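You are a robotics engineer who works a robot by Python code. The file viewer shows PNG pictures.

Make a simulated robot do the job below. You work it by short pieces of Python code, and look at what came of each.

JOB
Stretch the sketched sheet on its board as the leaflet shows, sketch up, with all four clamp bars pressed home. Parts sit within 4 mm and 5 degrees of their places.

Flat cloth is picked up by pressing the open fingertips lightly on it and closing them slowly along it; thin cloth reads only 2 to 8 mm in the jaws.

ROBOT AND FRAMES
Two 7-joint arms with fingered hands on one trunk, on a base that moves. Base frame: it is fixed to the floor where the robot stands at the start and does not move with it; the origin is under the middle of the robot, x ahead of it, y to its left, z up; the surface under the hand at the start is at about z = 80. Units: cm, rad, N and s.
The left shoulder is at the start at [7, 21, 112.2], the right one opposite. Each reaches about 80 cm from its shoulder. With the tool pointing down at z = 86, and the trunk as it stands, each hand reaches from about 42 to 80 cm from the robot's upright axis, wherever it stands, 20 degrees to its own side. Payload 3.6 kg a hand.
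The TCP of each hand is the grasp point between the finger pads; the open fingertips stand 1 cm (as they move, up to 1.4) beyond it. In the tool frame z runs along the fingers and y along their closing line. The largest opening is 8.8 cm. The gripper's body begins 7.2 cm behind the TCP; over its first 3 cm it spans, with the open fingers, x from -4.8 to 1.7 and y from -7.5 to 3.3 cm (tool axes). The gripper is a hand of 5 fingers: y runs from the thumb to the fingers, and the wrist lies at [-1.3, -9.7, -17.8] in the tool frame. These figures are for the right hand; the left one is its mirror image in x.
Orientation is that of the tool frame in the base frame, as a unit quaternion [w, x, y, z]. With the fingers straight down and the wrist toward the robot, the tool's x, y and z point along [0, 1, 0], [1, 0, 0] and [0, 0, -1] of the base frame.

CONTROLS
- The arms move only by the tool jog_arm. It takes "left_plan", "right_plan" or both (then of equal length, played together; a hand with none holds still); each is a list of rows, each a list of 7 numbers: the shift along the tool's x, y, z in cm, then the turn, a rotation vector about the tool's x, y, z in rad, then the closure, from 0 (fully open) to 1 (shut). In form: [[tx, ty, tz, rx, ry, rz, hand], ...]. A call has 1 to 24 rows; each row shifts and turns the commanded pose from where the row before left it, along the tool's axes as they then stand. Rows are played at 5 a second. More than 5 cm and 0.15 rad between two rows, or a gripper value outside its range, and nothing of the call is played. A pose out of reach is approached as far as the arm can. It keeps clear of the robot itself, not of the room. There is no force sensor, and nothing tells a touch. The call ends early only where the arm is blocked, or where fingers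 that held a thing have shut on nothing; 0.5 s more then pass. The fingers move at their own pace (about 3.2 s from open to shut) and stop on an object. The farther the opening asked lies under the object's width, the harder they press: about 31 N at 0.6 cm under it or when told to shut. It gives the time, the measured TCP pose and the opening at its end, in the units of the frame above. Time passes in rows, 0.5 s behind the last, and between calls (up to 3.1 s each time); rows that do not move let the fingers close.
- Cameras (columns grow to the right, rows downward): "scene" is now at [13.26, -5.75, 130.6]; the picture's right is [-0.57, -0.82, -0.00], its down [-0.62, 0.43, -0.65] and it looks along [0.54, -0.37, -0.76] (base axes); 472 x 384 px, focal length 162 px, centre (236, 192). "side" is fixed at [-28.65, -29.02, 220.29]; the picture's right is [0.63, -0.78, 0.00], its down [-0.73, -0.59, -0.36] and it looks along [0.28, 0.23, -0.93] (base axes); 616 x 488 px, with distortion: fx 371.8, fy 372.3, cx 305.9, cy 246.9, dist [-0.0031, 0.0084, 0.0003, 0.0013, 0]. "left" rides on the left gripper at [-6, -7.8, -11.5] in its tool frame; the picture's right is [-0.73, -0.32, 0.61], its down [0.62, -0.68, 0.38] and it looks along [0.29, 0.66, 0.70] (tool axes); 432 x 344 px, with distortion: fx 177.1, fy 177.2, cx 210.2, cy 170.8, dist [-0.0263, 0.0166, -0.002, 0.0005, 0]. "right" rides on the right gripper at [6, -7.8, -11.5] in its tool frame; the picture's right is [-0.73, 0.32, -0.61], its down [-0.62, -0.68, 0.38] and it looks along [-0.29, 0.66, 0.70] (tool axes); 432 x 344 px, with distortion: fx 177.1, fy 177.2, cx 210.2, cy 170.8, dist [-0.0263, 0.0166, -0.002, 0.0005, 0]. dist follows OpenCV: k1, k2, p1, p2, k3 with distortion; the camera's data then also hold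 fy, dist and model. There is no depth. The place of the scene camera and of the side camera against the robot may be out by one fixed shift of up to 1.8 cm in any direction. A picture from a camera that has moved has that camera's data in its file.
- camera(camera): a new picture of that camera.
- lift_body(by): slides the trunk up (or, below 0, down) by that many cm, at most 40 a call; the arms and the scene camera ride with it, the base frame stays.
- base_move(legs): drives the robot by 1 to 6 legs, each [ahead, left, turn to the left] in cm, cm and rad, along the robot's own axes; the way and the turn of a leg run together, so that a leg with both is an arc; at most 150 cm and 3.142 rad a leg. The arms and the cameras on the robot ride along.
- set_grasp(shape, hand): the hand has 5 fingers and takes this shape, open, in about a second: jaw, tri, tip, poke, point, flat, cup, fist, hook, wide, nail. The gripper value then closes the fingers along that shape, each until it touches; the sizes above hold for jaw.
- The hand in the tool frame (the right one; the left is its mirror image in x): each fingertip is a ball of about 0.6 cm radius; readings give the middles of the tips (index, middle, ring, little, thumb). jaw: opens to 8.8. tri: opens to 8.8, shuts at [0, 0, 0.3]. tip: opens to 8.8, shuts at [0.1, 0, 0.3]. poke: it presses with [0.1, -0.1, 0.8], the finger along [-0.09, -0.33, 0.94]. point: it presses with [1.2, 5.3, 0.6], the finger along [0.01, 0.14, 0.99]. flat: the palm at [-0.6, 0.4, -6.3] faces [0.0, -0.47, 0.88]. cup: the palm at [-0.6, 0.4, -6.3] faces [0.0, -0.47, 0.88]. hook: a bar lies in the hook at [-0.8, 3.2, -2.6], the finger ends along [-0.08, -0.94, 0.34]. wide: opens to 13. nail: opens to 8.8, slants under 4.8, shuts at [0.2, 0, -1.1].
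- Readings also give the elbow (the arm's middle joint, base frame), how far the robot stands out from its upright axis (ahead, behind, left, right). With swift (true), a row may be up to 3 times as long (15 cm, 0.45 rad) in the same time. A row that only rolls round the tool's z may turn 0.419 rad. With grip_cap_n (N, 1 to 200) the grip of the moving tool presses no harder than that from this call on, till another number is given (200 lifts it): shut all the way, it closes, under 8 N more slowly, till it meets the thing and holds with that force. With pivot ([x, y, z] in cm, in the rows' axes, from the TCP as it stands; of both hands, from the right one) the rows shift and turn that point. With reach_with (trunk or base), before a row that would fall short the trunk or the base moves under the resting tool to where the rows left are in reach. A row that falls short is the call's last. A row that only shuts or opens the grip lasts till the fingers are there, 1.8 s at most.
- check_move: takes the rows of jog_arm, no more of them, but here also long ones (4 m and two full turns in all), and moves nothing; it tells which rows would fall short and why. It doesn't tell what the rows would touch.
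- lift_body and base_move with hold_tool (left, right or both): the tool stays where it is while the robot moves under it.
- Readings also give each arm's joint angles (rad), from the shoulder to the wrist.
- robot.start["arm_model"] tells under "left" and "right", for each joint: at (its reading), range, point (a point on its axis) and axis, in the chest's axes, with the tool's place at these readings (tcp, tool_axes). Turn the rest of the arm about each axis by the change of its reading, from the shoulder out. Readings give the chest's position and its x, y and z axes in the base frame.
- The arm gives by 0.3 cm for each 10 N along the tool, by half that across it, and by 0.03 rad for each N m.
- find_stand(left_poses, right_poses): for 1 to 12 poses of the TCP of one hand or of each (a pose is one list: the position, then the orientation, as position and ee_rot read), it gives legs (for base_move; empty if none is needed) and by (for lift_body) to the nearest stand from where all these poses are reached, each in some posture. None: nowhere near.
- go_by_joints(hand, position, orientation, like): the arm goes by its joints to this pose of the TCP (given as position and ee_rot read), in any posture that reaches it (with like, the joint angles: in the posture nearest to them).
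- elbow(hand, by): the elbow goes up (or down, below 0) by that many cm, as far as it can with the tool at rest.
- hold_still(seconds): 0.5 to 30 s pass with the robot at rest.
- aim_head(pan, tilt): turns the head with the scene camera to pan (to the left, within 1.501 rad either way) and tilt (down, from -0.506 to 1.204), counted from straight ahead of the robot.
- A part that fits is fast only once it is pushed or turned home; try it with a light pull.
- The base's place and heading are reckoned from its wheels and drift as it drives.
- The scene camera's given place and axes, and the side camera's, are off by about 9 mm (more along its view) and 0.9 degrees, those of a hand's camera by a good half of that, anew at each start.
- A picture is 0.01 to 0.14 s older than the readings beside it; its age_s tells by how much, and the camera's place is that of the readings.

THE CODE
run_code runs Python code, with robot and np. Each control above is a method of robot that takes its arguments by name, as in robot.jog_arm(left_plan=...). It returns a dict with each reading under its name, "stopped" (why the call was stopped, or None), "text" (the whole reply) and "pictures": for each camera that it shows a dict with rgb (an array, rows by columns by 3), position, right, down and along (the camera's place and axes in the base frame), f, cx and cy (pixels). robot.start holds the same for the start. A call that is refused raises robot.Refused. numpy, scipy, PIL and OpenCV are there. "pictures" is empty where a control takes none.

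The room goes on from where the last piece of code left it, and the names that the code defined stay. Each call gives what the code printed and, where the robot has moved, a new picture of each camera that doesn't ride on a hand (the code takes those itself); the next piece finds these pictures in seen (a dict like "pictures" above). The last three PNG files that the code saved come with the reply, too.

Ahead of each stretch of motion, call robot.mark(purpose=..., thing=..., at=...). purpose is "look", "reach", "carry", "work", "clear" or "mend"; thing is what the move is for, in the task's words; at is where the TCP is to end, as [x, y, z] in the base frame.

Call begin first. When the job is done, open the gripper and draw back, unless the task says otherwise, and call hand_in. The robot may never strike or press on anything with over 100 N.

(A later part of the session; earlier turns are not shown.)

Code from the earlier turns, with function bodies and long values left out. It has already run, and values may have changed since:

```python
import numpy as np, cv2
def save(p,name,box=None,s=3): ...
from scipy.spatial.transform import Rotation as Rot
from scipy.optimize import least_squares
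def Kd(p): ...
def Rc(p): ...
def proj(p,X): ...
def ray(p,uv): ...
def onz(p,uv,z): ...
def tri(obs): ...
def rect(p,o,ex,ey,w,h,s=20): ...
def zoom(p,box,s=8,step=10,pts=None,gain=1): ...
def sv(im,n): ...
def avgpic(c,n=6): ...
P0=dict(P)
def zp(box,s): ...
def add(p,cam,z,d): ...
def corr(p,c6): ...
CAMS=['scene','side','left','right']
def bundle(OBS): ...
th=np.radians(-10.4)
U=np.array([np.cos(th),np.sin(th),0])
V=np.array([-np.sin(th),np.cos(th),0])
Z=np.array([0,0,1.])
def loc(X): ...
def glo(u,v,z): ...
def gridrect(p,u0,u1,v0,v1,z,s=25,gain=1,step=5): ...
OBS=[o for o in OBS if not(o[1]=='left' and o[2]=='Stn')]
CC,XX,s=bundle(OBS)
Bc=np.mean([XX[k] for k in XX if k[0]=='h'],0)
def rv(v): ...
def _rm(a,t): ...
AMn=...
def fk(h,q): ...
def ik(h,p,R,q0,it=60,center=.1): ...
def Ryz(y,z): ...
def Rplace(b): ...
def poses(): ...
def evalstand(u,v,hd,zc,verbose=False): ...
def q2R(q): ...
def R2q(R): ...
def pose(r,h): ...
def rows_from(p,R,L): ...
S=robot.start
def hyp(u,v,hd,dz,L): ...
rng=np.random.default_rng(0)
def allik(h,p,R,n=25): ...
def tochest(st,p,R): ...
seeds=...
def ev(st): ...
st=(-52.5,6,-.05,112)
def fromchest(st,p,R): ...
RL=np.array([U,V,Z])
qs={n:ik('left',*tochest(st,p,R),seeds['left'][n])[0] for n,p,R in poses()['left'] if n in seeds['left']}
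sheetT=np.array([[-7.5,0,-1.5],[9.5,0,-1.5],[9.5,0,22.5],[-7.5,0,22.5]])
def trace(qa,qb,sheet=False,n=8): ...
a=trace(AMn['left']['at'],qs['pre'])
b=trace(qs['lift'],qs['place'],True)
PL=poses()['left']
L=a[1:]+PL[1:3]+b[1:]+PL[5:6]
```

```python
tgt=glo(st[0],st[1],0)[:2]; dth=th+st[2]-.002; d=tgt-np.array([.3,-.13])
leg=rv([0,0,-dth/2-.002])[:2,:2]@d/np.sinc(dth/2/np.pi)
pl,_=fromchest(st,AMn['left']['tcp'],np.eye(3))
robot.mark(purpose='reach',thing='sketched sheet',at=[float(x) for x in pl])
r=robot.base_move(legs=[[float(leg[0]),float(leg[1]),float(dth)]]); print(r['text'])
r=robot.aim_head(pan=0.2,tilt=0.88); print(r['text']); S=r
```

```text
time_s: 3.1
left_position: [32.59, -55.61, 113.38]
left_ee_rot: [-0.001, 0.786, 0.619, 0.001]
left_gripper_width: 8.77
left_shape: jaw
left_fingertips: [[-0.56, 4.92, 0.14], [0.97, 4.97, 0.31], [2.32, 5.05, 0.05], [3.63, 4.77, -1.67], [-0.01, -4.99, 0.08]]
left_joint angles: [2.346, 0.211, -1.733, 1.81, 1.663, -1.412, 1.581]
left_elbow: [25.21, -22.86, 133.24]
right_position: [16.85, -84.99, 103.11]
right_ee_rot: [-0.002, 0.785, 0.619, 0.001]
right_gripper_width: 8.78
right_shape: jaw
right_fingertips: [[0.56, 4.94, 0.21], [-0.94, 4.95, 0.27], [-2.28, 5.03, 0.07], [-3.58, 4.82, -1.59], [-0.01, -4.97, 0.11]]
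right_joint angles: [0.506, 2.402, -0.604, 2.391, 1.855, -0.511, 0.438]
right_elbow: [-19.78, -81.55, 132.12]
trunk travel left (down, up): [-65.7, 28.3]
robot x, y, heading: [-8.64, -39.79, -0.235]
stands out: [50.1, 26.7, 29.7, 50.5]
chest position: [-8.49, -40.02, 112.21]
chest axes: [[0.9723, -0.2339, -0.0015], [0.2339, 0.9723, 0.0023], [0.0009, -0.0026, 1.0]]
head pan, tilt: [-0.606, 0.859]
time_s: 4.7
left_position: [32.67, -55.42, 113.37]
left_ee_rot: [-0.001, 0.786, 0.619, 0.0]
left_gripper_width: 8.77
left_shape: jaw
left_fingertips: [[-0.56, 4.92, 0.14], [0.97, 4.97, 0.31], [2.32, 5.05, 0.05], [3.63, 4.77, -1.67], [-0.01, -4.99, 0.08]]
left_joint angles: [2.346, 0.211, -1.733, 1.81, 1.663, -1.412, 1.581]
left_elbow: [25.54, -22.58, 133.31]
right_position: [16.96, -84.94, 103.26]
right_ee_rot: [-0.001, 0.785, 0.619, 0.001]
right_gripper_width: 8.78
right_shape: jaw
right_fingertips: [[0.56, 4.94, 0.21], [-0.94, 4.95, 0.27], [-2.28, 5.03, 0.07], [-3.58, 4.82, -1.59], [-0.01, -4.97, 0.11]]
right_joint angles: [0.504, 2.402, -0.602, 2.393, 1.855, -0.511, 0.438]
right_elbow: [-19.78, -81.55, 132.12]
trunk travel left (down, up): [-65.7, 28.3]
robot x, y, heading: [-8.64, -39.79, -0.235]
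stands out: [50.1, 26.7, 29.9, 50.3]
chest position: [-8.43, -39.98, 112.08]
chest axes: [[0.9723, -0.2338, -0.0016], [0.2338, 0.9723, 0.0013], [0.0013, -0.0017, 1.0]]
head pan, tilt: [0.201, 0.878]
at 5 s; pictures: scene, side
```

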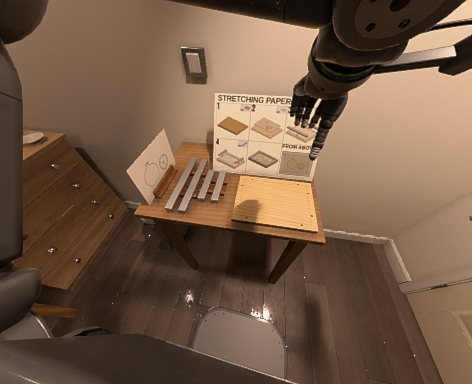

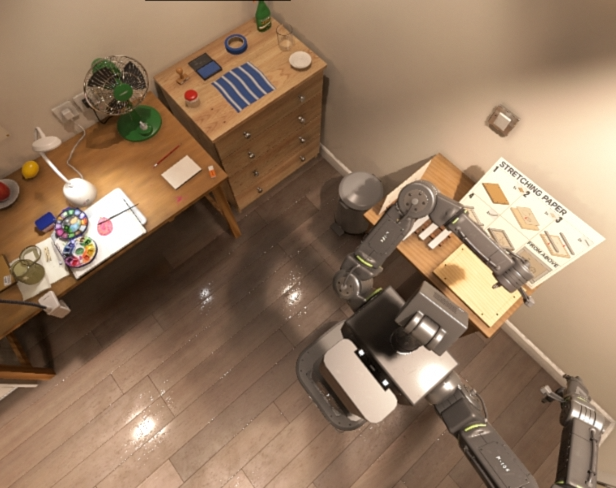

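```python
def snap(cams=CAMS,n=3):
    return {c:avgpic(c,n) for c in cams}
P1=snap()
for P_,S_ in [(P0,robot.start),(P1,S)]:
  for h in ['left','right']:
    p,R=pose(S_,h); print(h,R.T@(P_[h]['position']-p),Rot.from_matrix(Rc(P_[h])@R).as_rotvec())
Q1={c:corr(P1[c],CC[c]) for c in CAMS}
pts=np.array(list(XX.values()))
sv(zoom(Q1['scene'],(115,85,335,250),7,pts=proj(Q1['scene'],pts)),'a.png')
sv(zoom(Q1['left'],(0,0,432,344),3,20,pts=proj(Q1['left'],pts)),'b.png')
sv(zoom(Q1['right'],(0,0,432,344),3,20,pts=proj(Q1['right'],pts)),'c.png')
```

```text
left [ -6.114  -7.873 -11.43 ] [0.689 0.797 2.374]
right [  6.156  -7.816 -11.42 ] [ 0.688 -0.795 -2.375]
left [ -6.154  -7.809 -11.595] [0.687 0.796 2.378]
right [  5.911  -7.779 -11.421] [ 0.686 -0.795 -2.375]
at 5 s; pictures: a.png, b.png, c.png
```

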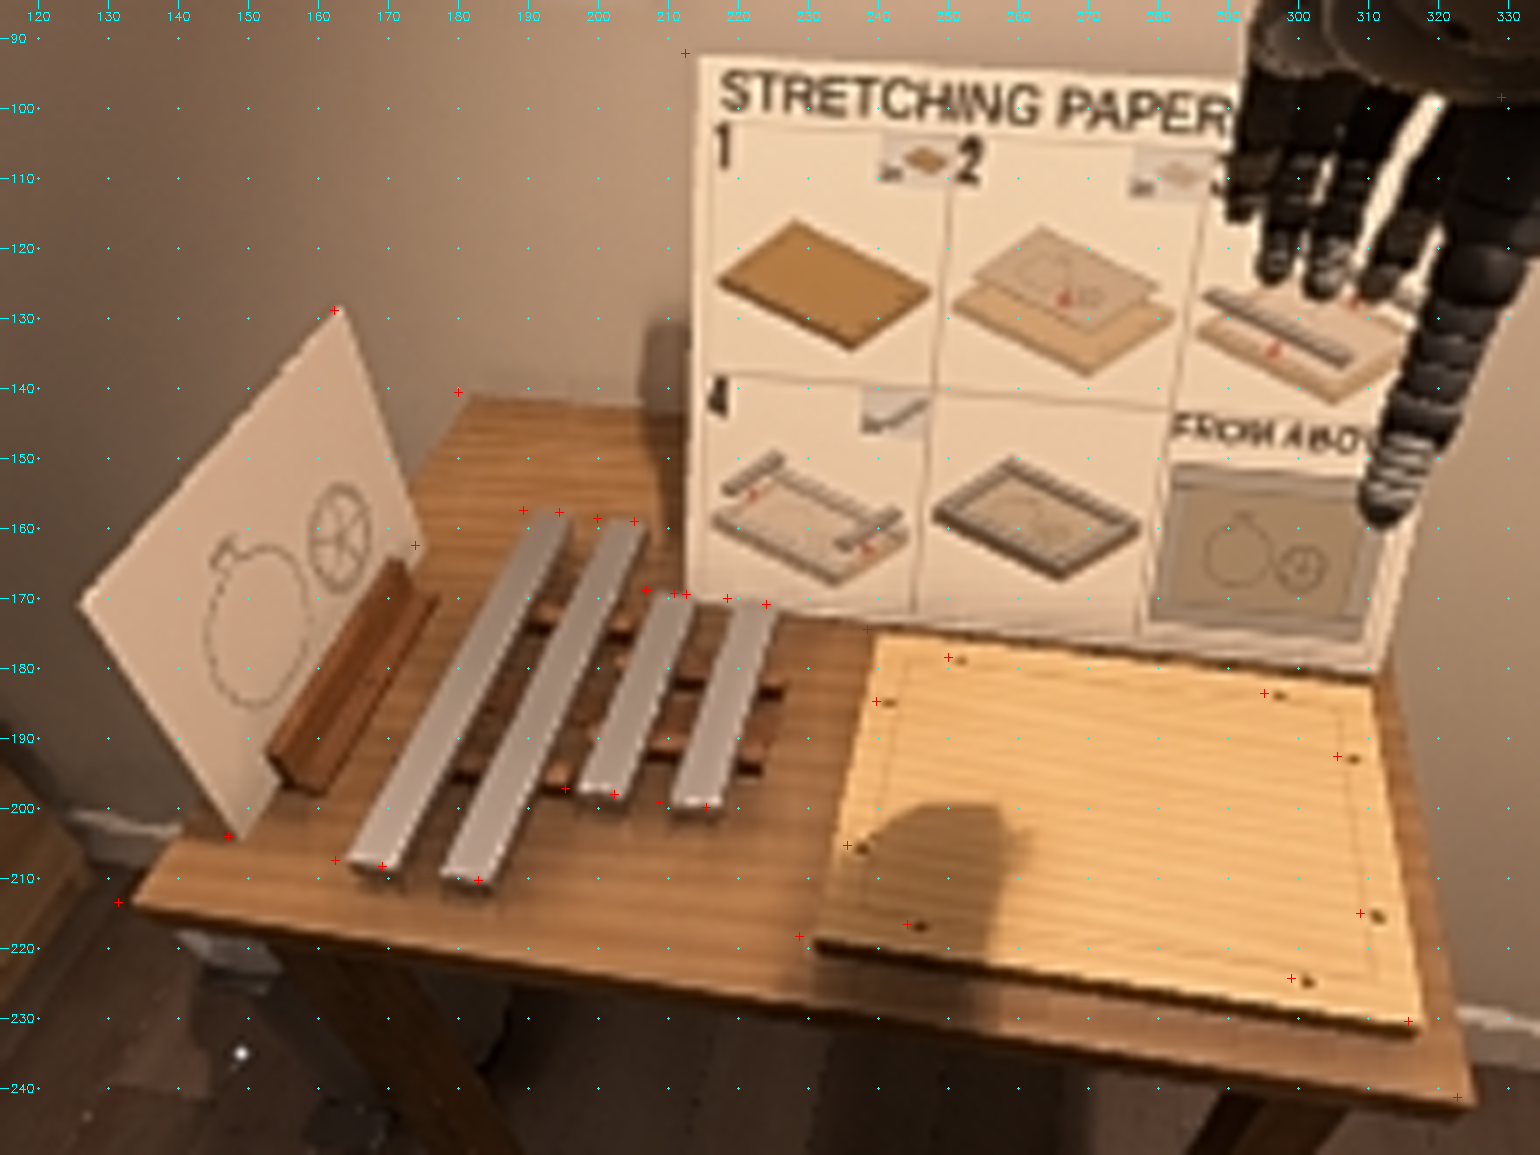

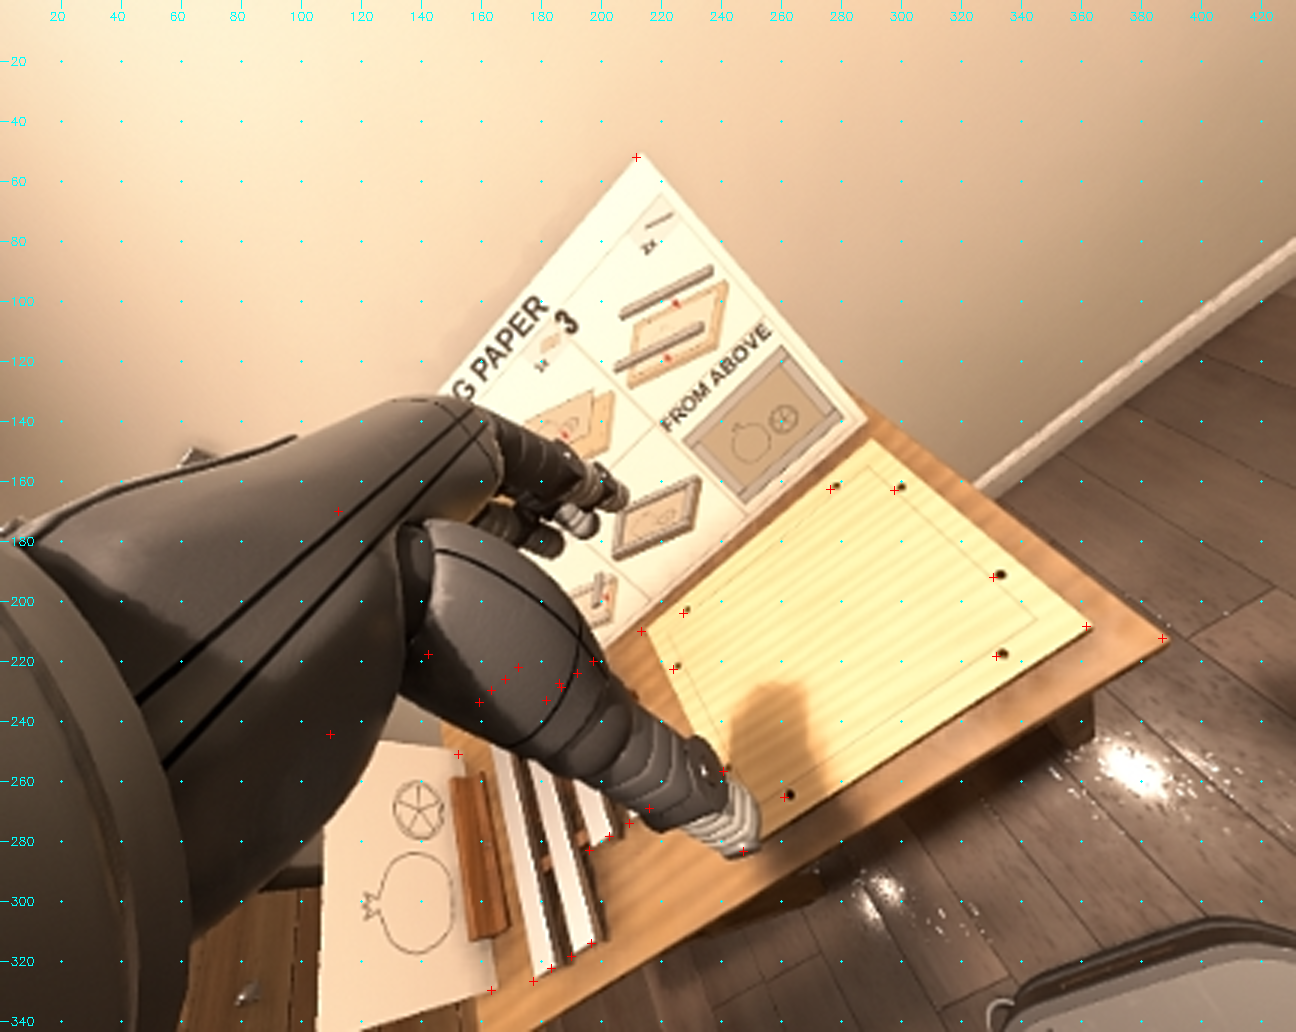

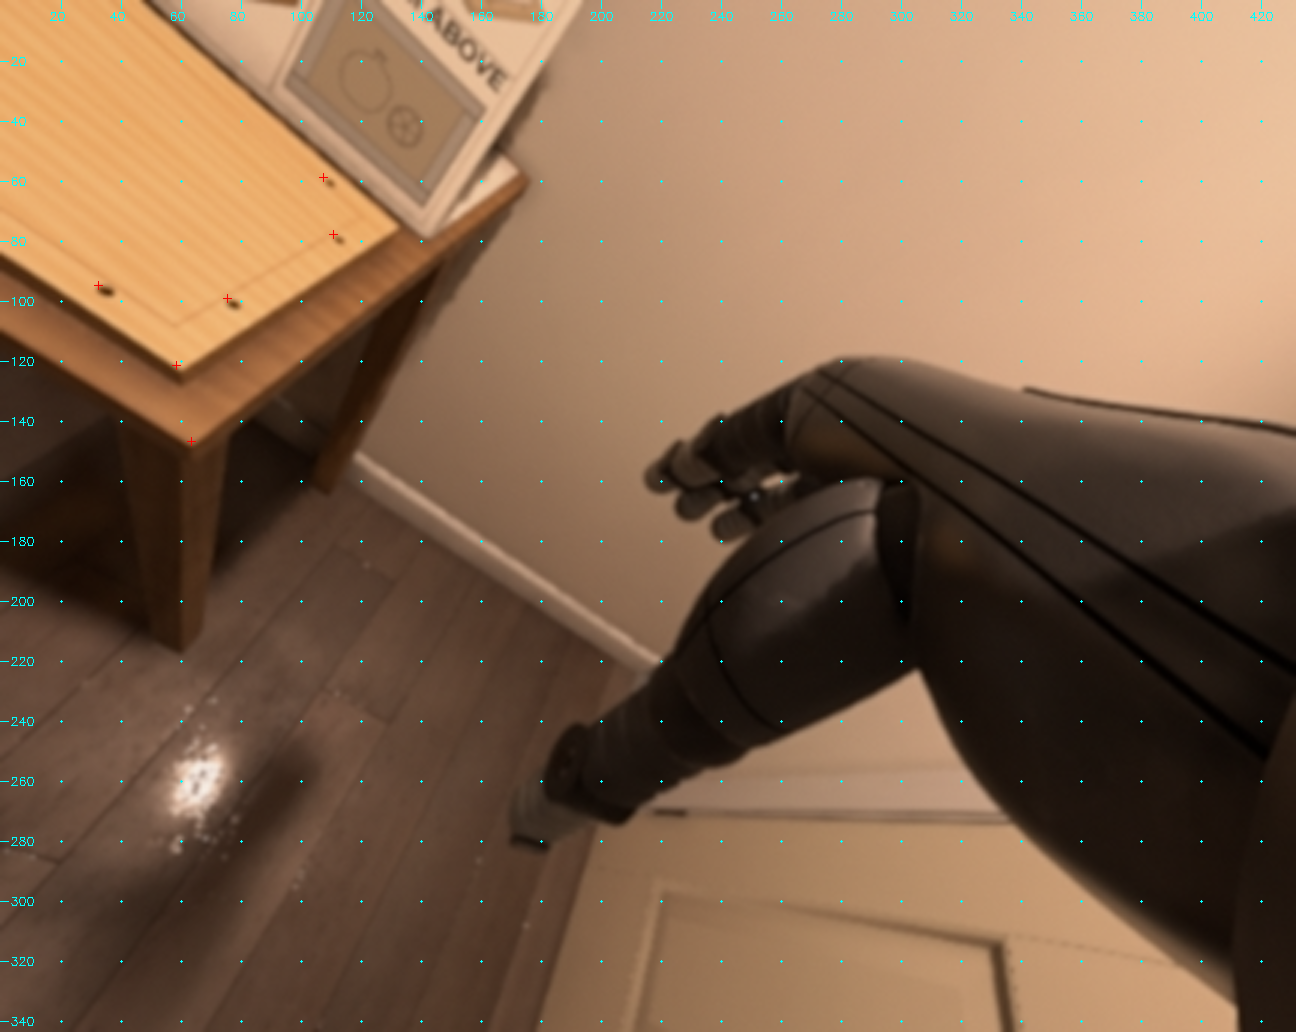

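```python
add(P1['scene'],'scene',zp((115,85),7),dict(Tnl=(131,903),Tfl=(470,396),Tnr=(1476,1103),Anl=(348,862),Anr=(396,868),Bnl=(441,875),Bnr=(492,881),Afl=(536,513),Afr=(573,516),Bfl=(610,520),Bfr=(648,523),
 Cnl=(578,791),Cnr=(626,796),Dnl=(671,803),Dnr=(720,808),Pnl=(813,938),Pnr=(1423,1025),Pfl=(877,633),Pfr=(1372,687),Stf=(341,306),Stn=(78,604),Sbn=(238,838),Sbf=(427,549),Ltl=(698,55)))
add(P1['left'],'left',zp((0,0),3),dict(Ltr=(642,151),Pfr=(872,437),Pnr=(1093,625),Pfl=(645,629),Tnr=(1171,639),Anl=(537,979),Sbn=(496,985)))
add(P1['right'],'right',zp((0,0),3),dict(Pnr=(182,371),Pfr=(398,228),Tnr=(195,446)))
def blob(p,uv,rad=3.):
    g=p['rgb'].astype(float).mean(2);c=np.array(uv,float)
    for it in range(5):
        x0,y0=np.round(c).astype(int);n=int(rad+2)
        yy,xx=np.mgrid[y0-n:y0+n+1,x0-n:x0+n+1];w=g[yy,xx];rr=np.hypot(xx-c[0],yy-c[1])
        bg=np.median(w[(rr>rad-.7)&(rr<rad+1)]);d=np.clip(bg*.96-w,0,None)*(rr<rad)
        c=np.array([(d*xx).sum(),(d*yy).sum()])/d.sum()
    return c
add(P1['scene'],'scene',zp((115,85),7),dict(hFl=(961,661),hFr=(1279,696),hLf=(888,703),hLn=(862,848),hNl=(921,926),hNr=(1308,982),hRn=(1377,916),hRf=(1354,759)))
add(P1['left'],'left',zp((0,0),3),dict(hFl=(687,609),hLf=(678,666),hFr=(836,486),hRf=(901,487),hRn=(1000,574),hNr=(1003,653),hNl=(790,795)))
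add(P1['right'],'right',zp((0,0),3),dict(hFr=(329,183),hRf=(339,240),hRn=(233,304),hNr=(106,291)))
OBS=[(p,c,n,blob(p,uv,3.5 if c in('left','right') else 2.2) if n[0]=='h' else uv) for p,c,n,uv in OBS]
for c in CAMS: P0[c]['ep']=0
def bundle(OBS):
    names=[n for n in dict.fromkeys(o[2] for o in OBS) if sum(o[2]==n for o in OBS)>1]
    X0=np.array([tri([(o[0],o[3]) for o in OBS if o[2]==n])[0] for n in names])
    pics=list({id(o[0]):(o[0],o[1]) for o in OBS}.values());np_=len(pics)
    G=[([names.index(o[2]) for o in OBS if o[0] is p and o[2] in names],np.array([o[3] for o in OBS if o[0] is p and o[2] in names]),np.array([.2 if o[2][0]=='h' else .4 for o in OBS if o[0] is p and o[2] in names])) for p,c in pics]
    def mk(x,i):
        p,c=pics[i];q=corr(p,x[:24].reshape(4,6)[CAMS.index(c)]+x[27+6*i:33+6*i])
        if p.get('ep',1)==0:
            Rz=rv([0,0,x[26]]);q['position']=Rz@(q['position']-[0,-20,0])+[x[24],x[25]-20,0]
            for k in['right','down','along']:q[k]=Rz@q[k]
        return q
    def res(x):
        C=x[:24].reshape(4,6);X=x[27+6*np_:].reshape(-1,3);r=[]
        for i,(ix,uv,sg) in enumerate(G):
            e=((proj(mk(x,i),X[ix])-uv)/sg[:,None]).ravel(); r.append(np.sign(e)*np.sqrt(2*4*(np.sqrt(1+e*e/4)-1)))
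            r.append(x[27+6*i:33+6*i]/np.array([.05]*3+[.001]*3))
        for i,(a,b) in enumerate([(1.,.01),(1.,.01),(.3,.005),(.3,.005)]): r+=[C[i,:3]/a,C[i,3:]/b]
        r.append(x[24:27]/[1,1,.02])
        for grp in ('T','Ph','ABCD'):
            zs=np.array([X[i,2] for i,n in enumerate(names) if n[0] in grp]); r.append((zs-zs.mean())/.03)
        return np.concatenate(r)
    s=least_squares(res,np.r_[np.zeros(27+6*np_),X0.ravel()],x_scale='jac')
    sd=np.sqrt(np.diag(np.linalg.inv(s.jac.T@s.jac)))
    print('rms',np.sqrt(np.mean(s.fun**2)),'drift',s.x[24:27]);
    for i,c in enumerate(CAMS): print(c,s.x[6*i:6*i+6],sd[6*i:6*i+6])
    return dict(zip(CAMS,s.x[:24].reshape(4,6))),dict(zip(names,s.x[27+6*np_:].reshape(-1,3))),{id(pics[i][0]):mk(s.x,i) for i in range(np_)}
def reframe():
    global Bc,th,U,V,RL
    Bc=np.mean([XX[k] for k in XX if k[0]=='h'],0)
    d=XX['hFl']-XX['hFr']+XX['hNl']-XX['hNr']+XX['hLf']-XX['hRf']+XX['hLn']-XX['hRn']
    th=np.arctan2(-d[0],d[1]);U=np.array([np.cos(th),np.sin(th),0]); V=np.array([-np.sin(th),np.cos(th),0]);RL=np.array([U,V,Z]);print('Bc',Bc,'th',np.degrees(th))
CC,XX,QQ=bundle(OBS);reframe()
for k in sorted(XX): print(k,loc(XX[k]).round(2))
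```

```text
rms 0.4901977486679754 drift [-0.075 -0.524 -0.004]
scene [ 0.16  -0.507  0.868  0.     0.015  0.007] [0.192 0.218 0.193 0.002 0.003 0.003]
side [ 0.474 -0.035  1.052 -0.001  0.005 -0.005] [0.539 0.566 0.656 0.003 0.004 0.003]
left [-0.531  0.123 -0.092 -0.003  0.005 -0.002] [0.195 0.189 0.192 0.003 0.003 0.003]
right [ 0.132  0.256  0.294  0.006  0.002 -0.002] [0.198 0.178 0.216 0.002 0.003 0.002]
Bc [ 42.461 -55.781  82.682] th -10.772869874306572
Afl [17.3  37.66 83.35]
Afr [17.42 35.22 83.35]
Anl [-10.34  37.5   83.34]
Anr [-10.32  35.03  83.35]
Bfl [17.27 32.63 83.35]
Bfr [17.34 30.2  83.35]
Bnl [-10.34  32.55  83.35]
Bnr [-10.33  30.04  83.35]
Cfl [11.15 27.6  83.35]
Cfr [11.22 25.13 83.35]
Cnl [-4.18 27.63 83.35]
Cnr [-4.18 25.02 83.35]
Dfl [11.2  22.62 83.35]
Dfr [11.13 20.17 83.35]
Dnl [-4.3  22.57 83.35]
Dnr [-4.21 20.08 83.35]
Lbl [12.98 26.64 81.5 ]
Ltl [ 27.99  26.76 106.99]
Ltr [ 28.36 -15.19 107.03]
Pfl [10.51 14.02 82.69]
Pfr [ 10.45 -13.96  82.68]
Pnl [-10.51  14.01  82.68]
Pnr [-10.44 -13.98  82.69]
Sbf [14.55 44.43 81.78]
Sbn [-8.82 44.82 81.61]
Stf [14.97 44.35 98.17]
Stn [-8.88 44.43 98.34]
Tfl [33.37 49.36 80.52]
Tnl [-12.93  49.24  80.52]
Tnr [-12.75 -16.56  80.52]
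hFl [ 9.03  8.99 82.68]
hFr [ 9.01 -8.96 82.68]
hLf [ 4.99 12.53 82.68]
hLn [-4.99 12.51 82.67]
hNl [-9.03  8.96 82.68]
hNr [-9.04 -8.98 82.69]
hRf [  4.97 -12.5   82.68]
hRn [ -4.94 -12.55  82.69]
at 5 s; pictures: none, as the robot has not moved
```

```python
def chest(S):
    return np.array(S['chest position']),Rot.from_matrix(np.array(S['chest axes']).T).as_matrix()
def fkw(h,q):
    c,Rb=chest(S);p,R,pts,_=fk(h,q);return Rb@p+c,Rb@R,pts@Rb.T+c
def ikw(h,p,R,q0,**k):
    c,Rb=chest(S);return ik(h,Rb.T@(p-c),Rb.T@R,q0,**k)
def locs(X): X=np.asarray(X);d=X-Bc;return np.stack([d@U,d@V,X[...,2]],-1)
def optpath(h,q0,pe,Re,qe,N=10,pen=None,mg=.2,wq=.6):
    lo,hi=AMn[h]['rng'].T;c,Rb=chest(S)
    def res(x):
        Qs=np.vstack([q0,x.reshape(N,7)]);F=[fk(h,q) for q in Qs];F=[(Rb@f[0]+c,Rb@f[1],f[2]) for f in F];r=[]
        Ps=np.array([f[0] for f in F]);Rs=np.array([f[1] for f in F])
        r+=[(np.diff(Ps,axis=0)/15).ravel(),(np.diff(Rs,axis=0)*.7).ravel(),(np.diff(Qs,axis=0)*wq).ravel(),(np.diff(Ps,2,axis=0)/15).ravel()]
        r.append((np.clip(mg-np.minimum(Qs-lo,hi-Qs),0,None)[1:]*6).ravel())
        r.append(np.array([max(0,22-abs(f[2][3][1]))*.1*(f[2][3][0]<15) for f in F]))
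        r+=[(Ps[-1]-pe)*10,(Rs[-1]-Re).ravel()*100]
        if pen: r+=[pen(f[0],f[1]) for f in F[1:-1]]
        return np.concatenate(r)
    x0=np.array([q0+(qe-q0)*(i+1)/N for i in range(N)])
    s=least_squares(res,x0.ravel(),max_nfev=60);Qs=s.x.reshape(N,7);out=[]
    for q in Qs:
        p,R,pts=fkw(h,q);out.append((p,R));print(q.round(2),loc(p).round(1),'z',(RL@R[:,2]).round(2),'y',(RL@R[:,1]).round(2))
    out[-1]=(pe,Re);return out
def boxd(Xl,lo,hi):
    d=np.maximum(np.array(lo)-Xl,Xl-np.array(hi));return np.linalg.norm(np.clip(d,0,None),axis=-1)+np.minimum(d.max(-1),0)
HP=np.array([[0,4,.5],[2.5,4,.5],[4,4,-1.5],[0,-3,.5],[0,4,-5],[4,4,-5]])
def pen1(p,R):
    X=locs(p+HP@R.T);return np.r_[np.clip(3-boxd(X,[-8.9,44.4,80],[15,44.8,98.4]),0,None),np.clip(X[:,0].max()+12-(40-X[:,1].max())*.6*(X[:,1].max()<40),0,None)]*.5
Rg=Ryz(V,U);ppre=glo(-13,44.55,90.1)
qe=ikw('left',ppre,Rg,seeds['left']['pre'])[0]
W=optpath('left',np.array(S['left_joint angles']),ppre,Rg,qe,pen=pen1)
print(robot.check_move(left_plan=rows_from(*pose(S,'left'),[(p,R,0) for p,R in W]))['text'])
```

```text
[ 2.02  0.54 -1.59  2.06  1.38 -1.22  1.66] [ -7.9   1.5 109.2] z [-0.05 -0.33 -0.94] y [ 0.99 -0.13 -0.  ]
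[ 1.56  0.76 -1.32  2.21  1.07 -1.14  1.68] [ -6.4   4.5 105.1] z [-0.03 -0.57 -0.82] y [ 0.99 -0.1   0.04]
[ 1.06  0.91 -1.03  2.3   0.79 -0.96  1.69] [ -5.3   7.7 101.1] z [ 0.05 -0.75 -0.66] y [ 1.   -0.02  0.09]
[ 0.54  0.96 -0.73  2.32  0.54 -0.7   1.74] [-5.  11.1 97.3] z [ 0.15 -0.86 -0.48] y [0.99 0.1  0.12]
[ 0.05  0.89 -0.42  2.32  0.25 -0.47  1.85] [-5.8 15.1 93.9] z [ 0.29 -0.9  -0.31] y [0.95 0.26 0.15]
[-0.34  0.68 -0.15  2.32 -0.04 -0.28  1.97] [-7.8 19.7 91.2] z [ 0.47 -0.87 -0.16] y [0.88 0.45 0.14]
[-0.59  0.4   0.04  2.32 -0.3  -0.13  2.11] [-10.5  25.   89.2] z [ 0.66 -0.75 -0.05] y [0.75 0.65 0.09]
[-0.7   0.12  0.2   2.32 -0.52 -0.05  2.29] [-12.9  31.   88.1] z [ 0.83 -0.56  0.01] y [0.56 0.83 0.03]
[-0.68 -0.01  0.33  2.33 -0.71 -0.14  2.47] [-13.7  37.9  88.3] z [ 0.94 -0.33  0.01] y [0.33 0.94 0.02]
[-0.55 -0.03  0.36  2.35 -0.89 -0.48  2.58] [-13.   44.5  90.1] z [ 1. -0.  0.] y [0. 1. 0.]
every row is in reach
left fingertips at the last pose, as now bent (base frame): [[39.0, -4.7, 90.7], [39.1, -4.6, 89.3], [38.8, -4.6, 87.9], [37.2, -4.5, 86.6], [37.0, -14.4, 90.2]]
at 5 s; pictures: scene, side
```

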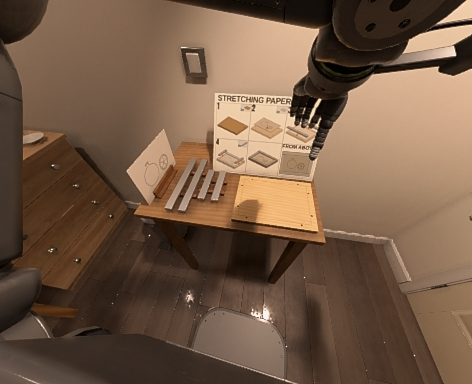

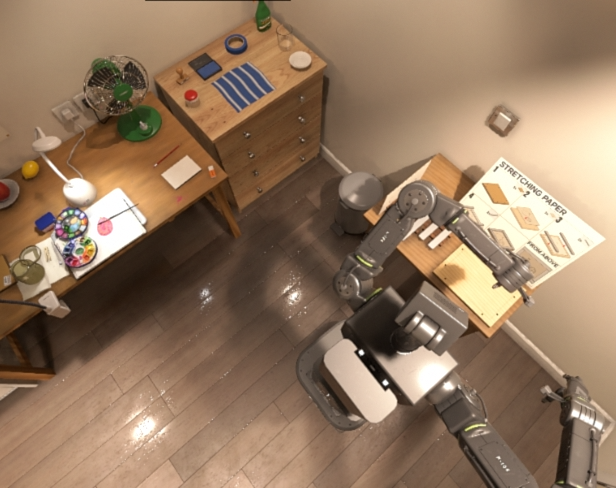

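```python
from scipy.interpolate import CubicSpline,PchipInterpolator
from scipy.spatial.transform import Slerp,RotationSpline
CAMOFF={'left':np.array([-6,-7.8,-11.5]),'right':np.array([6,-7.8,-11.5])}
CMD={}
for h in['left','right']:
    p,R=pose(S,h);CMD[h]=((p+P1[h]['position']-R@CAMOFF[h])/2,R,0.)
def ang(Ra,Rb): return np.linalg.norm(Rot.from_matrix(Ra.T@Rb).as_rotvec())
def dense(h,W,step=4.5,rstep=.135,n=None,start=None):
    W=[start or CMD[h]]+list(W)
    d=[max(np.linalg.norm(b[0]-a[0])/step,ang(a[1],b[1])/rstep,.05) for a,b in zip(W,W[1:])];t=np.r_[0,np.cumsum(d)]
    n=n or int(np.ceil(t[-1]-1e-6));ts=np.minimum(np.linspace(0,t[-1],n+1)[1:],t[-1])
    Pp=PchipInterpolator(t,[w[0] for w in W])(ts);Rr=Slerp(t,Rot.from_matrix([w[1] for w in W]))(ts).as_matrix();g=np.interp(ts,t,[w[2] for w in W])
    return list(zip(Pp,Rr,g))
def play(check=False,left=None,right=None,**kw):
    global S
    D={h:list(L) for h,L in(('left',left),('right',right)) if L};n=max(map(len,D.values()))
    for h in D: D[h]+=[D[h][-1]]*(n-len(D[h]))
    plans={h+'_plan':rows_from(CMD[h][0],CMD[h][1],D[h]) for h in D}
    if check:
        t=robot.check_move(**plans)['text'];print(n,'rows:',t.split('\n')[0:len(D)][0] if 'every' in t else t);return 'every row' in t
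    r=robot.jog_arm(**plans,**kw);S=r
    print(n,'rows; t',r['time_s'],'stopped:',r['stopped'],'chest z',r['chest position'][2],list(r['pictures']))
    if r['stopped']: print(r['text'])
    for h in D:
        CMD[h]=D[h][-1];p,R=pose(r,h)
        print(h,'at',loc(p).round(2),'err',(RL@(p-CMD[h][0])).round(2),'rot err',(RL@Rot.from_matrix(R@CMD[h][1].T).as_rotvec()).round(3),'w',r[h+'_gripper_width'],'q',r[h+'_joint angles'],'\n  tips',r[h+'_fingertips'])
    return r
zs=[109.2,105.1,101.2,97.8,95,93,91.8,91.2,90.7,90.1]
W1=[(np.r_[p[:2],z],R,min(.5,.1*(i+1))) for i,((p,R),z) in enumerate(zip(W,zs))]
D1=dense('left',W1);print(len(D1))
if play(True,left=D1):
    robot.mark(purpose='reach',thing='sketched sheet',at=[float(x) for x in glo(-7.3,44.55,90.1)])
    play(left=D1[:10]);P2=snap();
    q=corr(P2['left'],CC['left']);sv(zoom(q,(0,0,432,344),3,20,pts=proj(q,np.array(list(XX.values())))),'a.png')
```

```text
21
21 rows: every row is in reach
10 rows; t 7.3 stopped: None chest z 112.27 []
left at [-5.7  14.11 95.54] err [-0.12  0.04 -0.05] rot err [-0.001  0.003 -0.004] w 4.27 q [1.028, 1.223, -1.492, 2.344, -0.349, -0.55, 2.824] 
  tips [[-0.48, 2.83, 0.32], [0.88, 2.85, 0.37], [2.33, 2.91, -0.01], [3.7, 3.14, -0.99], [-0.03, -2.69, 0.14]]
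at 7 s; pictures: scene, side, a.png
```

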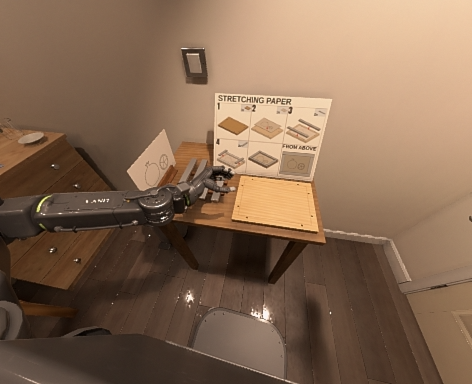

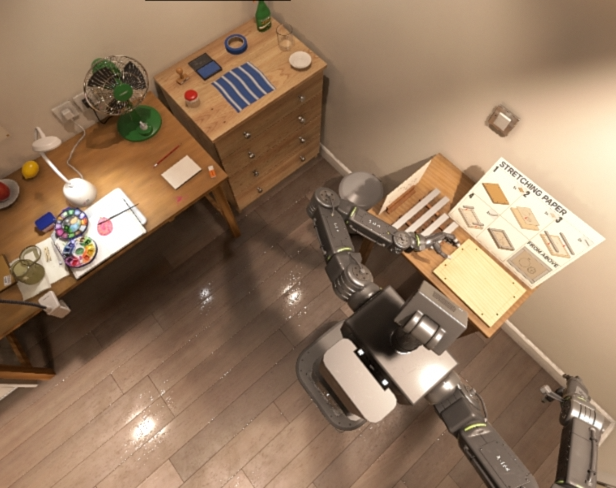

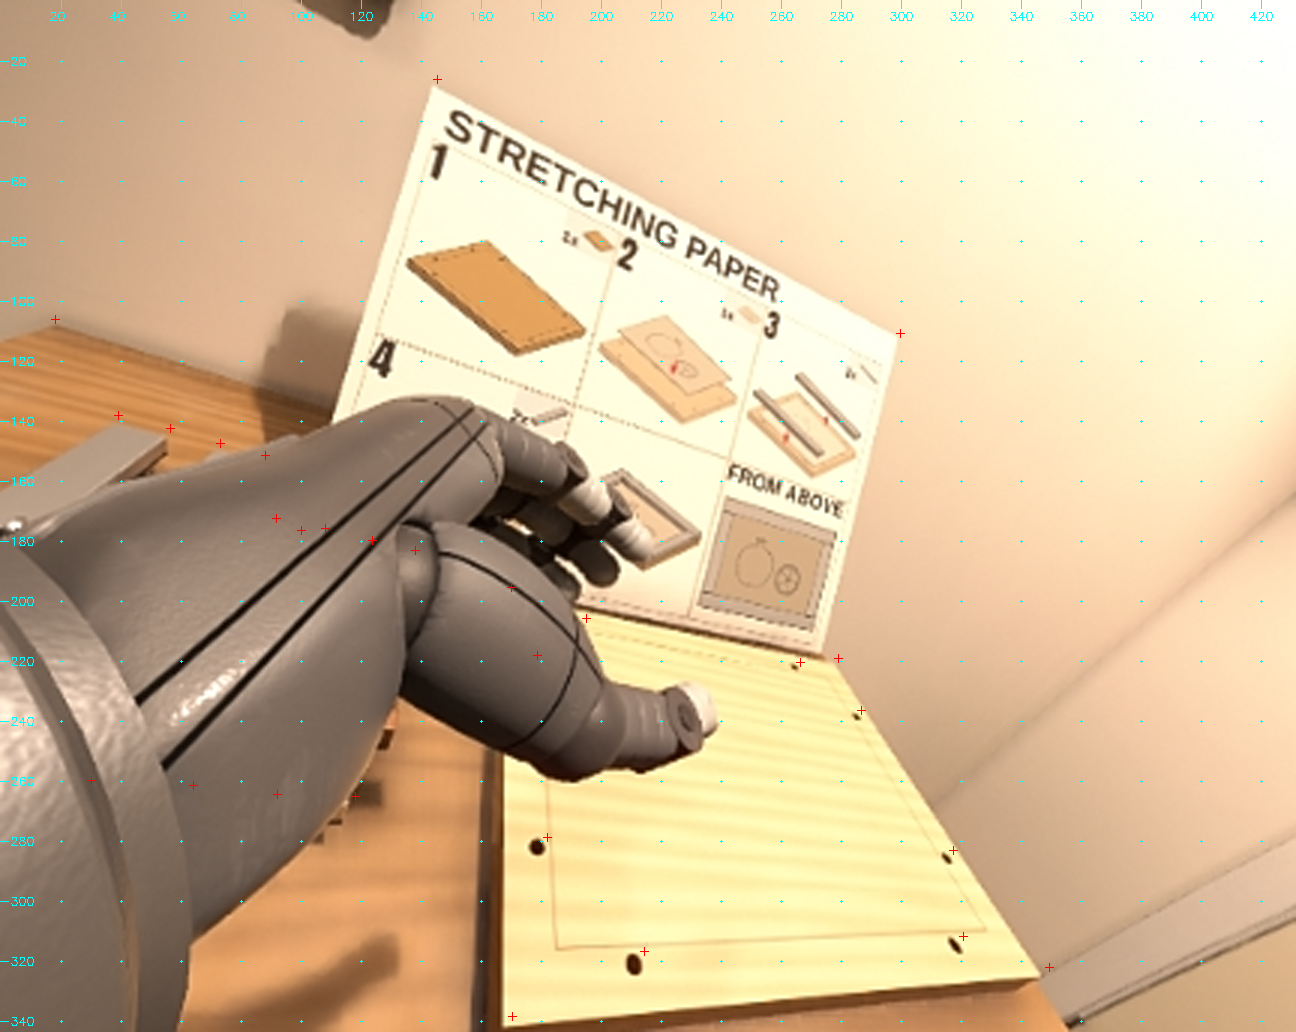

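```python
def addh(p,cam,z,d,rad=3.5):
    for k,v in d.items(): OBS.append((p,cam,k,blob(p,z(*v[:2]),v[2] if len(v)>2 else rad)))
z3=zp((0,0),3)
add(P2['left'],'left',z3,dict(Ltl=(432,86),Ltr=(899,337),Tfl=(53,325),Afl=(117,422),Afr=(166,437),Pnl=(503,1026),Pnr=(1041,976),Pfr=(833,663)))
addh(P2['left'],'left',z3,dict(hLn=(537,847,5),hNl=(634,964,6),hNr=(955,945,5),hRn=(946,858,4),hRf=(856,716,3)))
CC,XX,QQ=bundle(OBS);reframe()
for k in sorted(XX): print(k,loc(XX[k]).round(2),end='; ')
play(True,left=D1[10:])
```

```text
rms 0.5253289741375378 drift [-0.046 -0.325 -0.004]
scene [ 0.296 -0.28   1.119 -0.001  0.015  0.007] [0.164 0.187 0.154 0.002 0.002 0.002]
side [ 0.442  0.279  0.882 -0.001  0.004 -0.005] [0.524 0.549 0.569 0.003 0.004 0.002]
left [-0.255  0.015  0.139 -0.003  0.005 -0.002] [0.146 0.134 0.114 0.002 0.002 0.002]
right [ 0.09   0.539  0.67   0.006  0.001 -0.002] [0.155 0.127 0.114 0.002 0.002 0.002]
Bc [ 42.626 -55.98   82.144] th -10.77635791470137
Afl [17.53 37.79 82.82]; Afr [17.53 35.38 82.82]; Anl [-10.38  37.68  82.81]; Anr [-10.35  35.2   82.81]; Bfl [17.39 32.78 82.82]; Bfr [17.47 30.34 82.82]; Bnl [-10.38  32.7   82.82]; Bnr [-10.37  30.19  82.82]; Cfl [11.24 27.73 82.82]; Cfr [11.31 25.24 82.82]; Cnl [-4.18 27.76 82.81]; Cnr [-4.19 25.14 82.82]; Dfl [11.3  22.71 82.82]; Dfr [11.22 20.25 82.82]; Dnl [-4.31 22.68 82.82]; Dnr [-4.22 20.18 82.82]; Lbl [13.07 26.76 80.96]; Ltl [ 28.09  26.89 106.62]; Ltr [ 28.31 -15.21 106.78]; Pfl [10.58 14.08 82.15]; Pfr [ 10.56 -14.03  82.14]; Pnl [-10.5   14.01  82.15]; Pnr [-10.49 -14.05  82.14]; Sbf [14.64 44.63 81.27]; Sbn [-8.85 45.04 81.11]; Stf [15.08 44.56 97.73]; Stn [-8.91 44.64 97.88]; Tfl [33.62 49.6  79.98]; Tnl [-12.97  49.48  79.98]; Tnr [-12.82 -16.65  79.98]; hFl [ 9.08  9.02 82.14]; hFr [ 9.07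 -9.02 82.15]; hLf [ 5.02 12.59 82.15]; hLn [-5.   12.6  82.13]; hNl [-9.1   9.01 82.14]; hNr [-9.09 -9.02 82.15]; hRf [  5.   -12.57  82.15]; hRn [ -4.97 -12.61  82.15]; 11 rows: every row is in reach
at 7 s; pictures: scene, side
```

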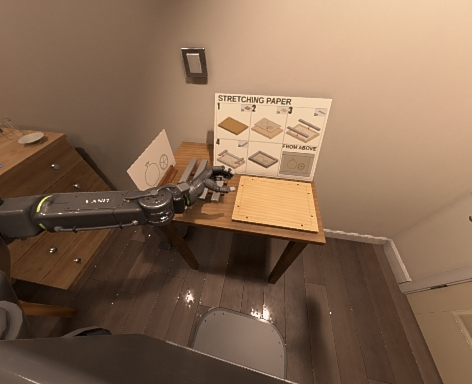

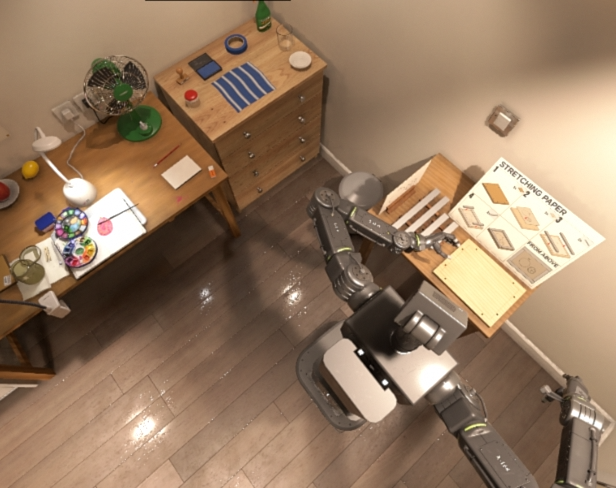

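```python
play(left=D1[10:]);P3=snap();
def show(p,cam,name,box=(0,0,432,344),s=3,step=20,extra=None,gain=1):
    q=corr(p,CC[cam]);X=np.array(list(XX.values())) if extra is None else np.array(extra)
    sv(zoom(q,box,s,step,pts=proj(q,X),gain=gain),name)
show(P3['left'],'left','a.png')
```

```text
11 rows; t 10.3 stopped: None chest z 112.12 []
left at [-13.41  44.73  90.19] err [-0.2   0.02  0.09] rot err [ 0.003  0.    -0.002] w 4.41 q [-0.618, 0.154, 0.278, 2.353, -1.005, -0.635, 2.801] 
  tips [[-0.48, 2.83, 0.32], [0.86, 2.87, 0.25], [2.33, 2.91, -0.01], [3.6, 2.97, -1.03], [-0.02, -2.9, 0.28]]
at 10 s; pictures: scene, side, a.png
```

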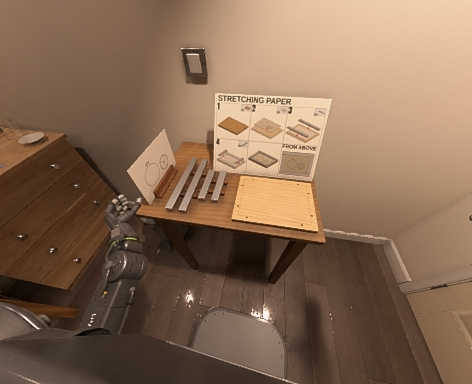

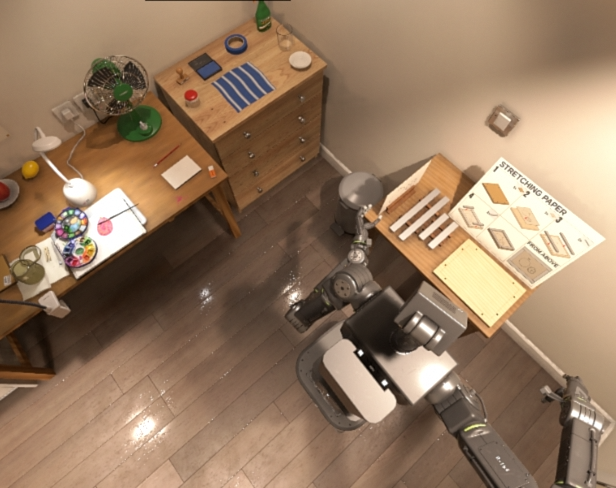

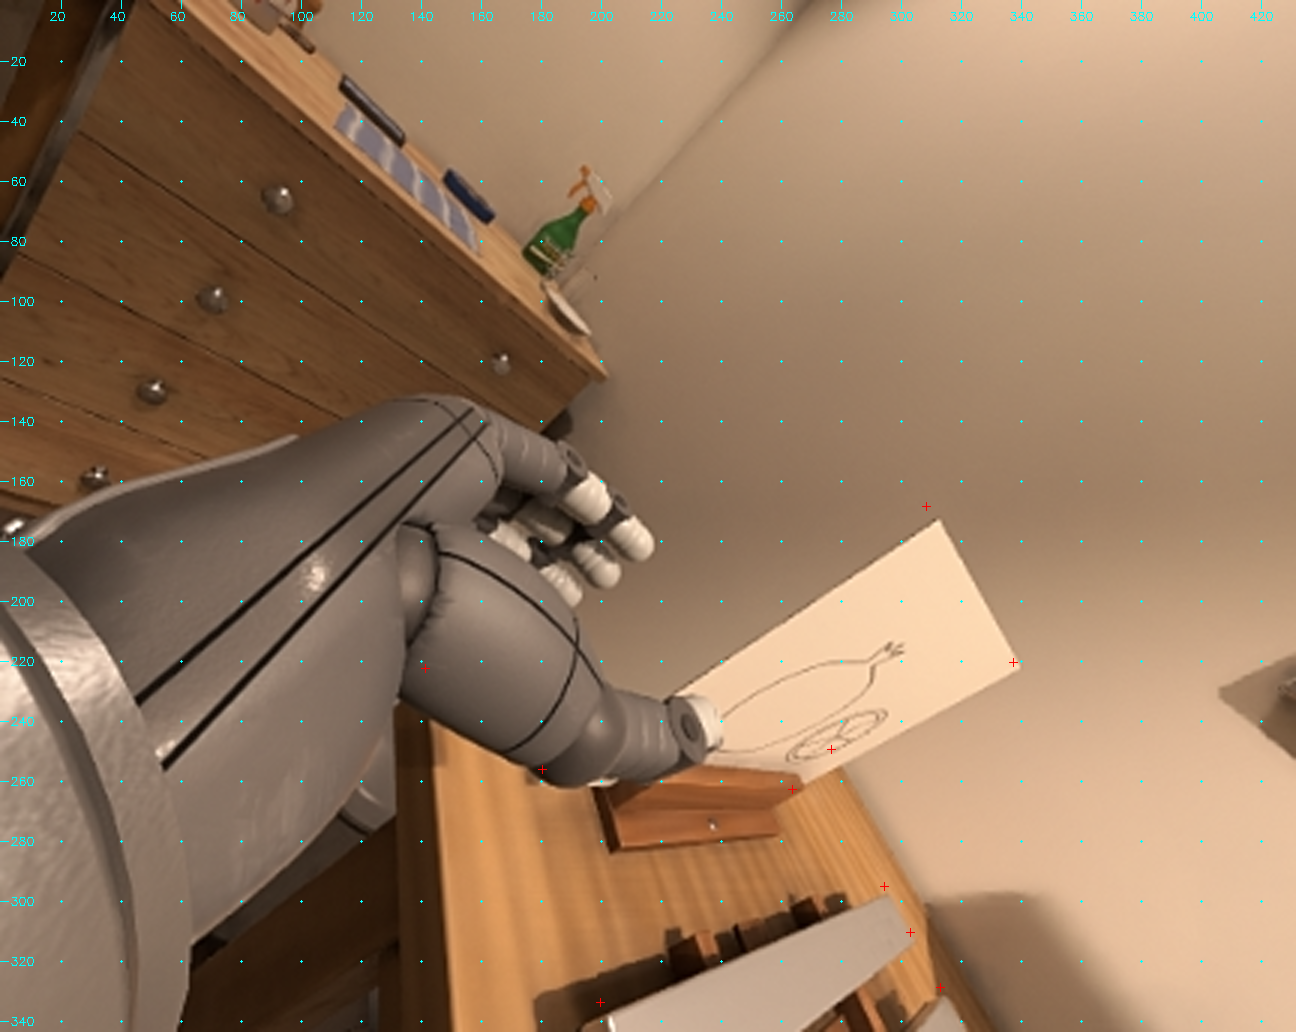

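```python
add(P3['left'],'left',z3,dict(Stn=(938,519),Stf=(1021,667),Afl=(888,894),Afr=(915,939),Anl=(609,1018),Bfl=(946,996)))
add(P3['side'],'side',lambda x,y:(x,y),{})
q=corr(P3['side'],CC['side'])
for k in XX:
    if k[0]=='h': OBS.append((P3['side'],'side',k,blob(P3['side'],proj(q,XX[k]),2.2)))
CC,XX,QQ=bundle(OBS);reframe()
for k in sorted(XX): print(k,loc(XX[k]).round(2),end='; ')
print()
for p,c,n,uv in OBS:
    if n in XX:
        e=proj(QQ[id(p)],XX[n])-uv
        if np.abs(e).max()>.7: print(c,n,e)
print(loc(CMD['left'][0]))
show(P3['left'],'left','a.png',(160,230,340,344),7,10)
```

```text
rms 0.534289572691129 drift [-0.008 -0.38  -0.003]
scene [ 0.28  -0.425  1.289 -0.001  0.015  0.006] [0.14  0.158 0.107 0.002 0.002 0.002]
side [ 0.374  0.146  1.086 -0.     0.002 -0.006] [0.463 0.5   0.365 0.003 0.003 0.002]
left [-0.292 -0.131  0.334 -0.004  0.005 -0.002] [0.075 0.083 0.083 0.001 0.002 0.001]
right [ 0.16   0.426  0.809  0.006  0.    -0.003] [0.134 0.098 0.098 0.002 0.002 0.002]
Bc [ 42.843 -56.055  82.153] th -10.807559509813872
Afl [17.5  37.77 82.83]; Afr [17.52 35.36 82.83]; Anl [-10.37  37.65  82.82]; Anr [-10.34  35.17  82.83]; Bfl [17.38 32.73 82.83]; Bfr [17.46 30.32 82.83]; Bnl [-10.37  32.68  82.83]; Bnr [-10.37  30.16  82.83]; Cfl [11.23 27.71 82.83]; Cfr [11.3  25.22 82.83]; Cnl [-4.18 27.74 82.83]; Cnr [-4.19 25.12 82.83]; Dfl [11.29 22.69 82.83]; Dfr [11.21 20.23 82.83]; Dnl [-4.32 22.66 82.83]; Dnr [-4.22 20.17 82.83]; Lbl [13.06 26.74 80.98]; Ltl [ 28.04  26.88 106.63]; Ltr [ 28.28 -15.19 106.78]; Pfl [10.57 14.07 82.16]; Pfr [ 10.55 -14.02  82.15]; Pnl [-10.49  14.    82.15]; Pnr [-10.49 -14.04  82.15]; Sbf [14.62 44.59 81.29]; Sbn [-8.84 45.   81.1 ]; Stf [14.89 44.5  97.89]; Stn [-8.94 44.52 97.92]; Tfl [33.6  49.57 79.99]; Tnl [-12.96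  49.44  79.99]; Tnr [-12.81 -16.63  79.99]; hFl [ 9.08  9.02 82.15]; hFr [ 9.06 -9.01 82.16]; hLf [ 5.01 12.58 82.16]; hLn [-5.   12.59 82.14]; hNl [-9.1   9.01 82.15]; hNr [-9.09 -9.01 82.16]; hRf [  4.99 -12.57  82.16]; hRn [ -4.97 -12.6   82.16]; 
scene Stf [-0.526 -1.001]
right Afl [0.71  0.191]
left Lbl [-0.122 -1.148]
right Lbl [-0.771  0.286]
right Pfr [ 0.75  -0.297]
[-13.454  44.739  90.1  ]
at 10 s; pictures: a.png
```

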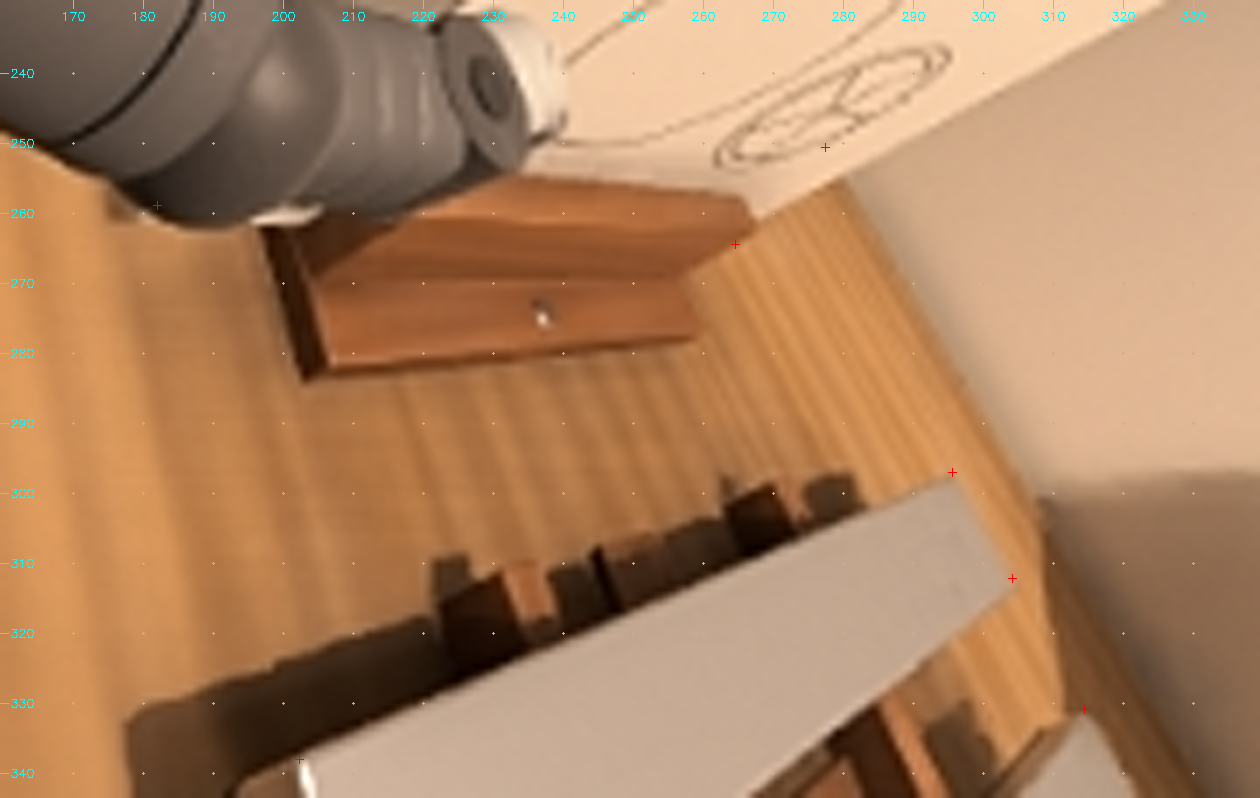

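```python
Rg=Ryz(V,U);pg=glo(-7.4,44.72,89.9)
D=dense('left',[(pg,Rg,.7)],step=2.2)+[(pg,Rg,1.)]
if play(True,left=D+dense('left',[(pg+5*Z,Rg,1)],start=D[-1])):
    robot.mark(purpose='reach',thing='sketched sheet',at=[float(x) for x in pg])
    play(left=D);P4=snap()
    show(P4['left'],'left','a.png',(130,120,350,300),6,10)
    show(P4['scene'],'scene','b.png',(90,120,200,250),8,10)
```

```text
6 rows: every row is in reach
4 rows; t 12.9 stopped: None chest z 112.26 []
left at [-7.52 44.87 89.97] err [-0.12  0.15  0.07] rot err [ 0.005  0.003 -0.001] w 0.02 q [-0.398, 0.218, 0.211, 2.213, -0.946, -0.703, 2.707] 
  tips [[-0.48, 0.4, 0.42], [0.8, 0.46, 0.19], [2.3, 0.41, 0.1], [3.67, 0.48, -1.02], [-0.13, -0.32, 0.14]]
at 13 s; pictures: scene, side, a.png, b.png
```

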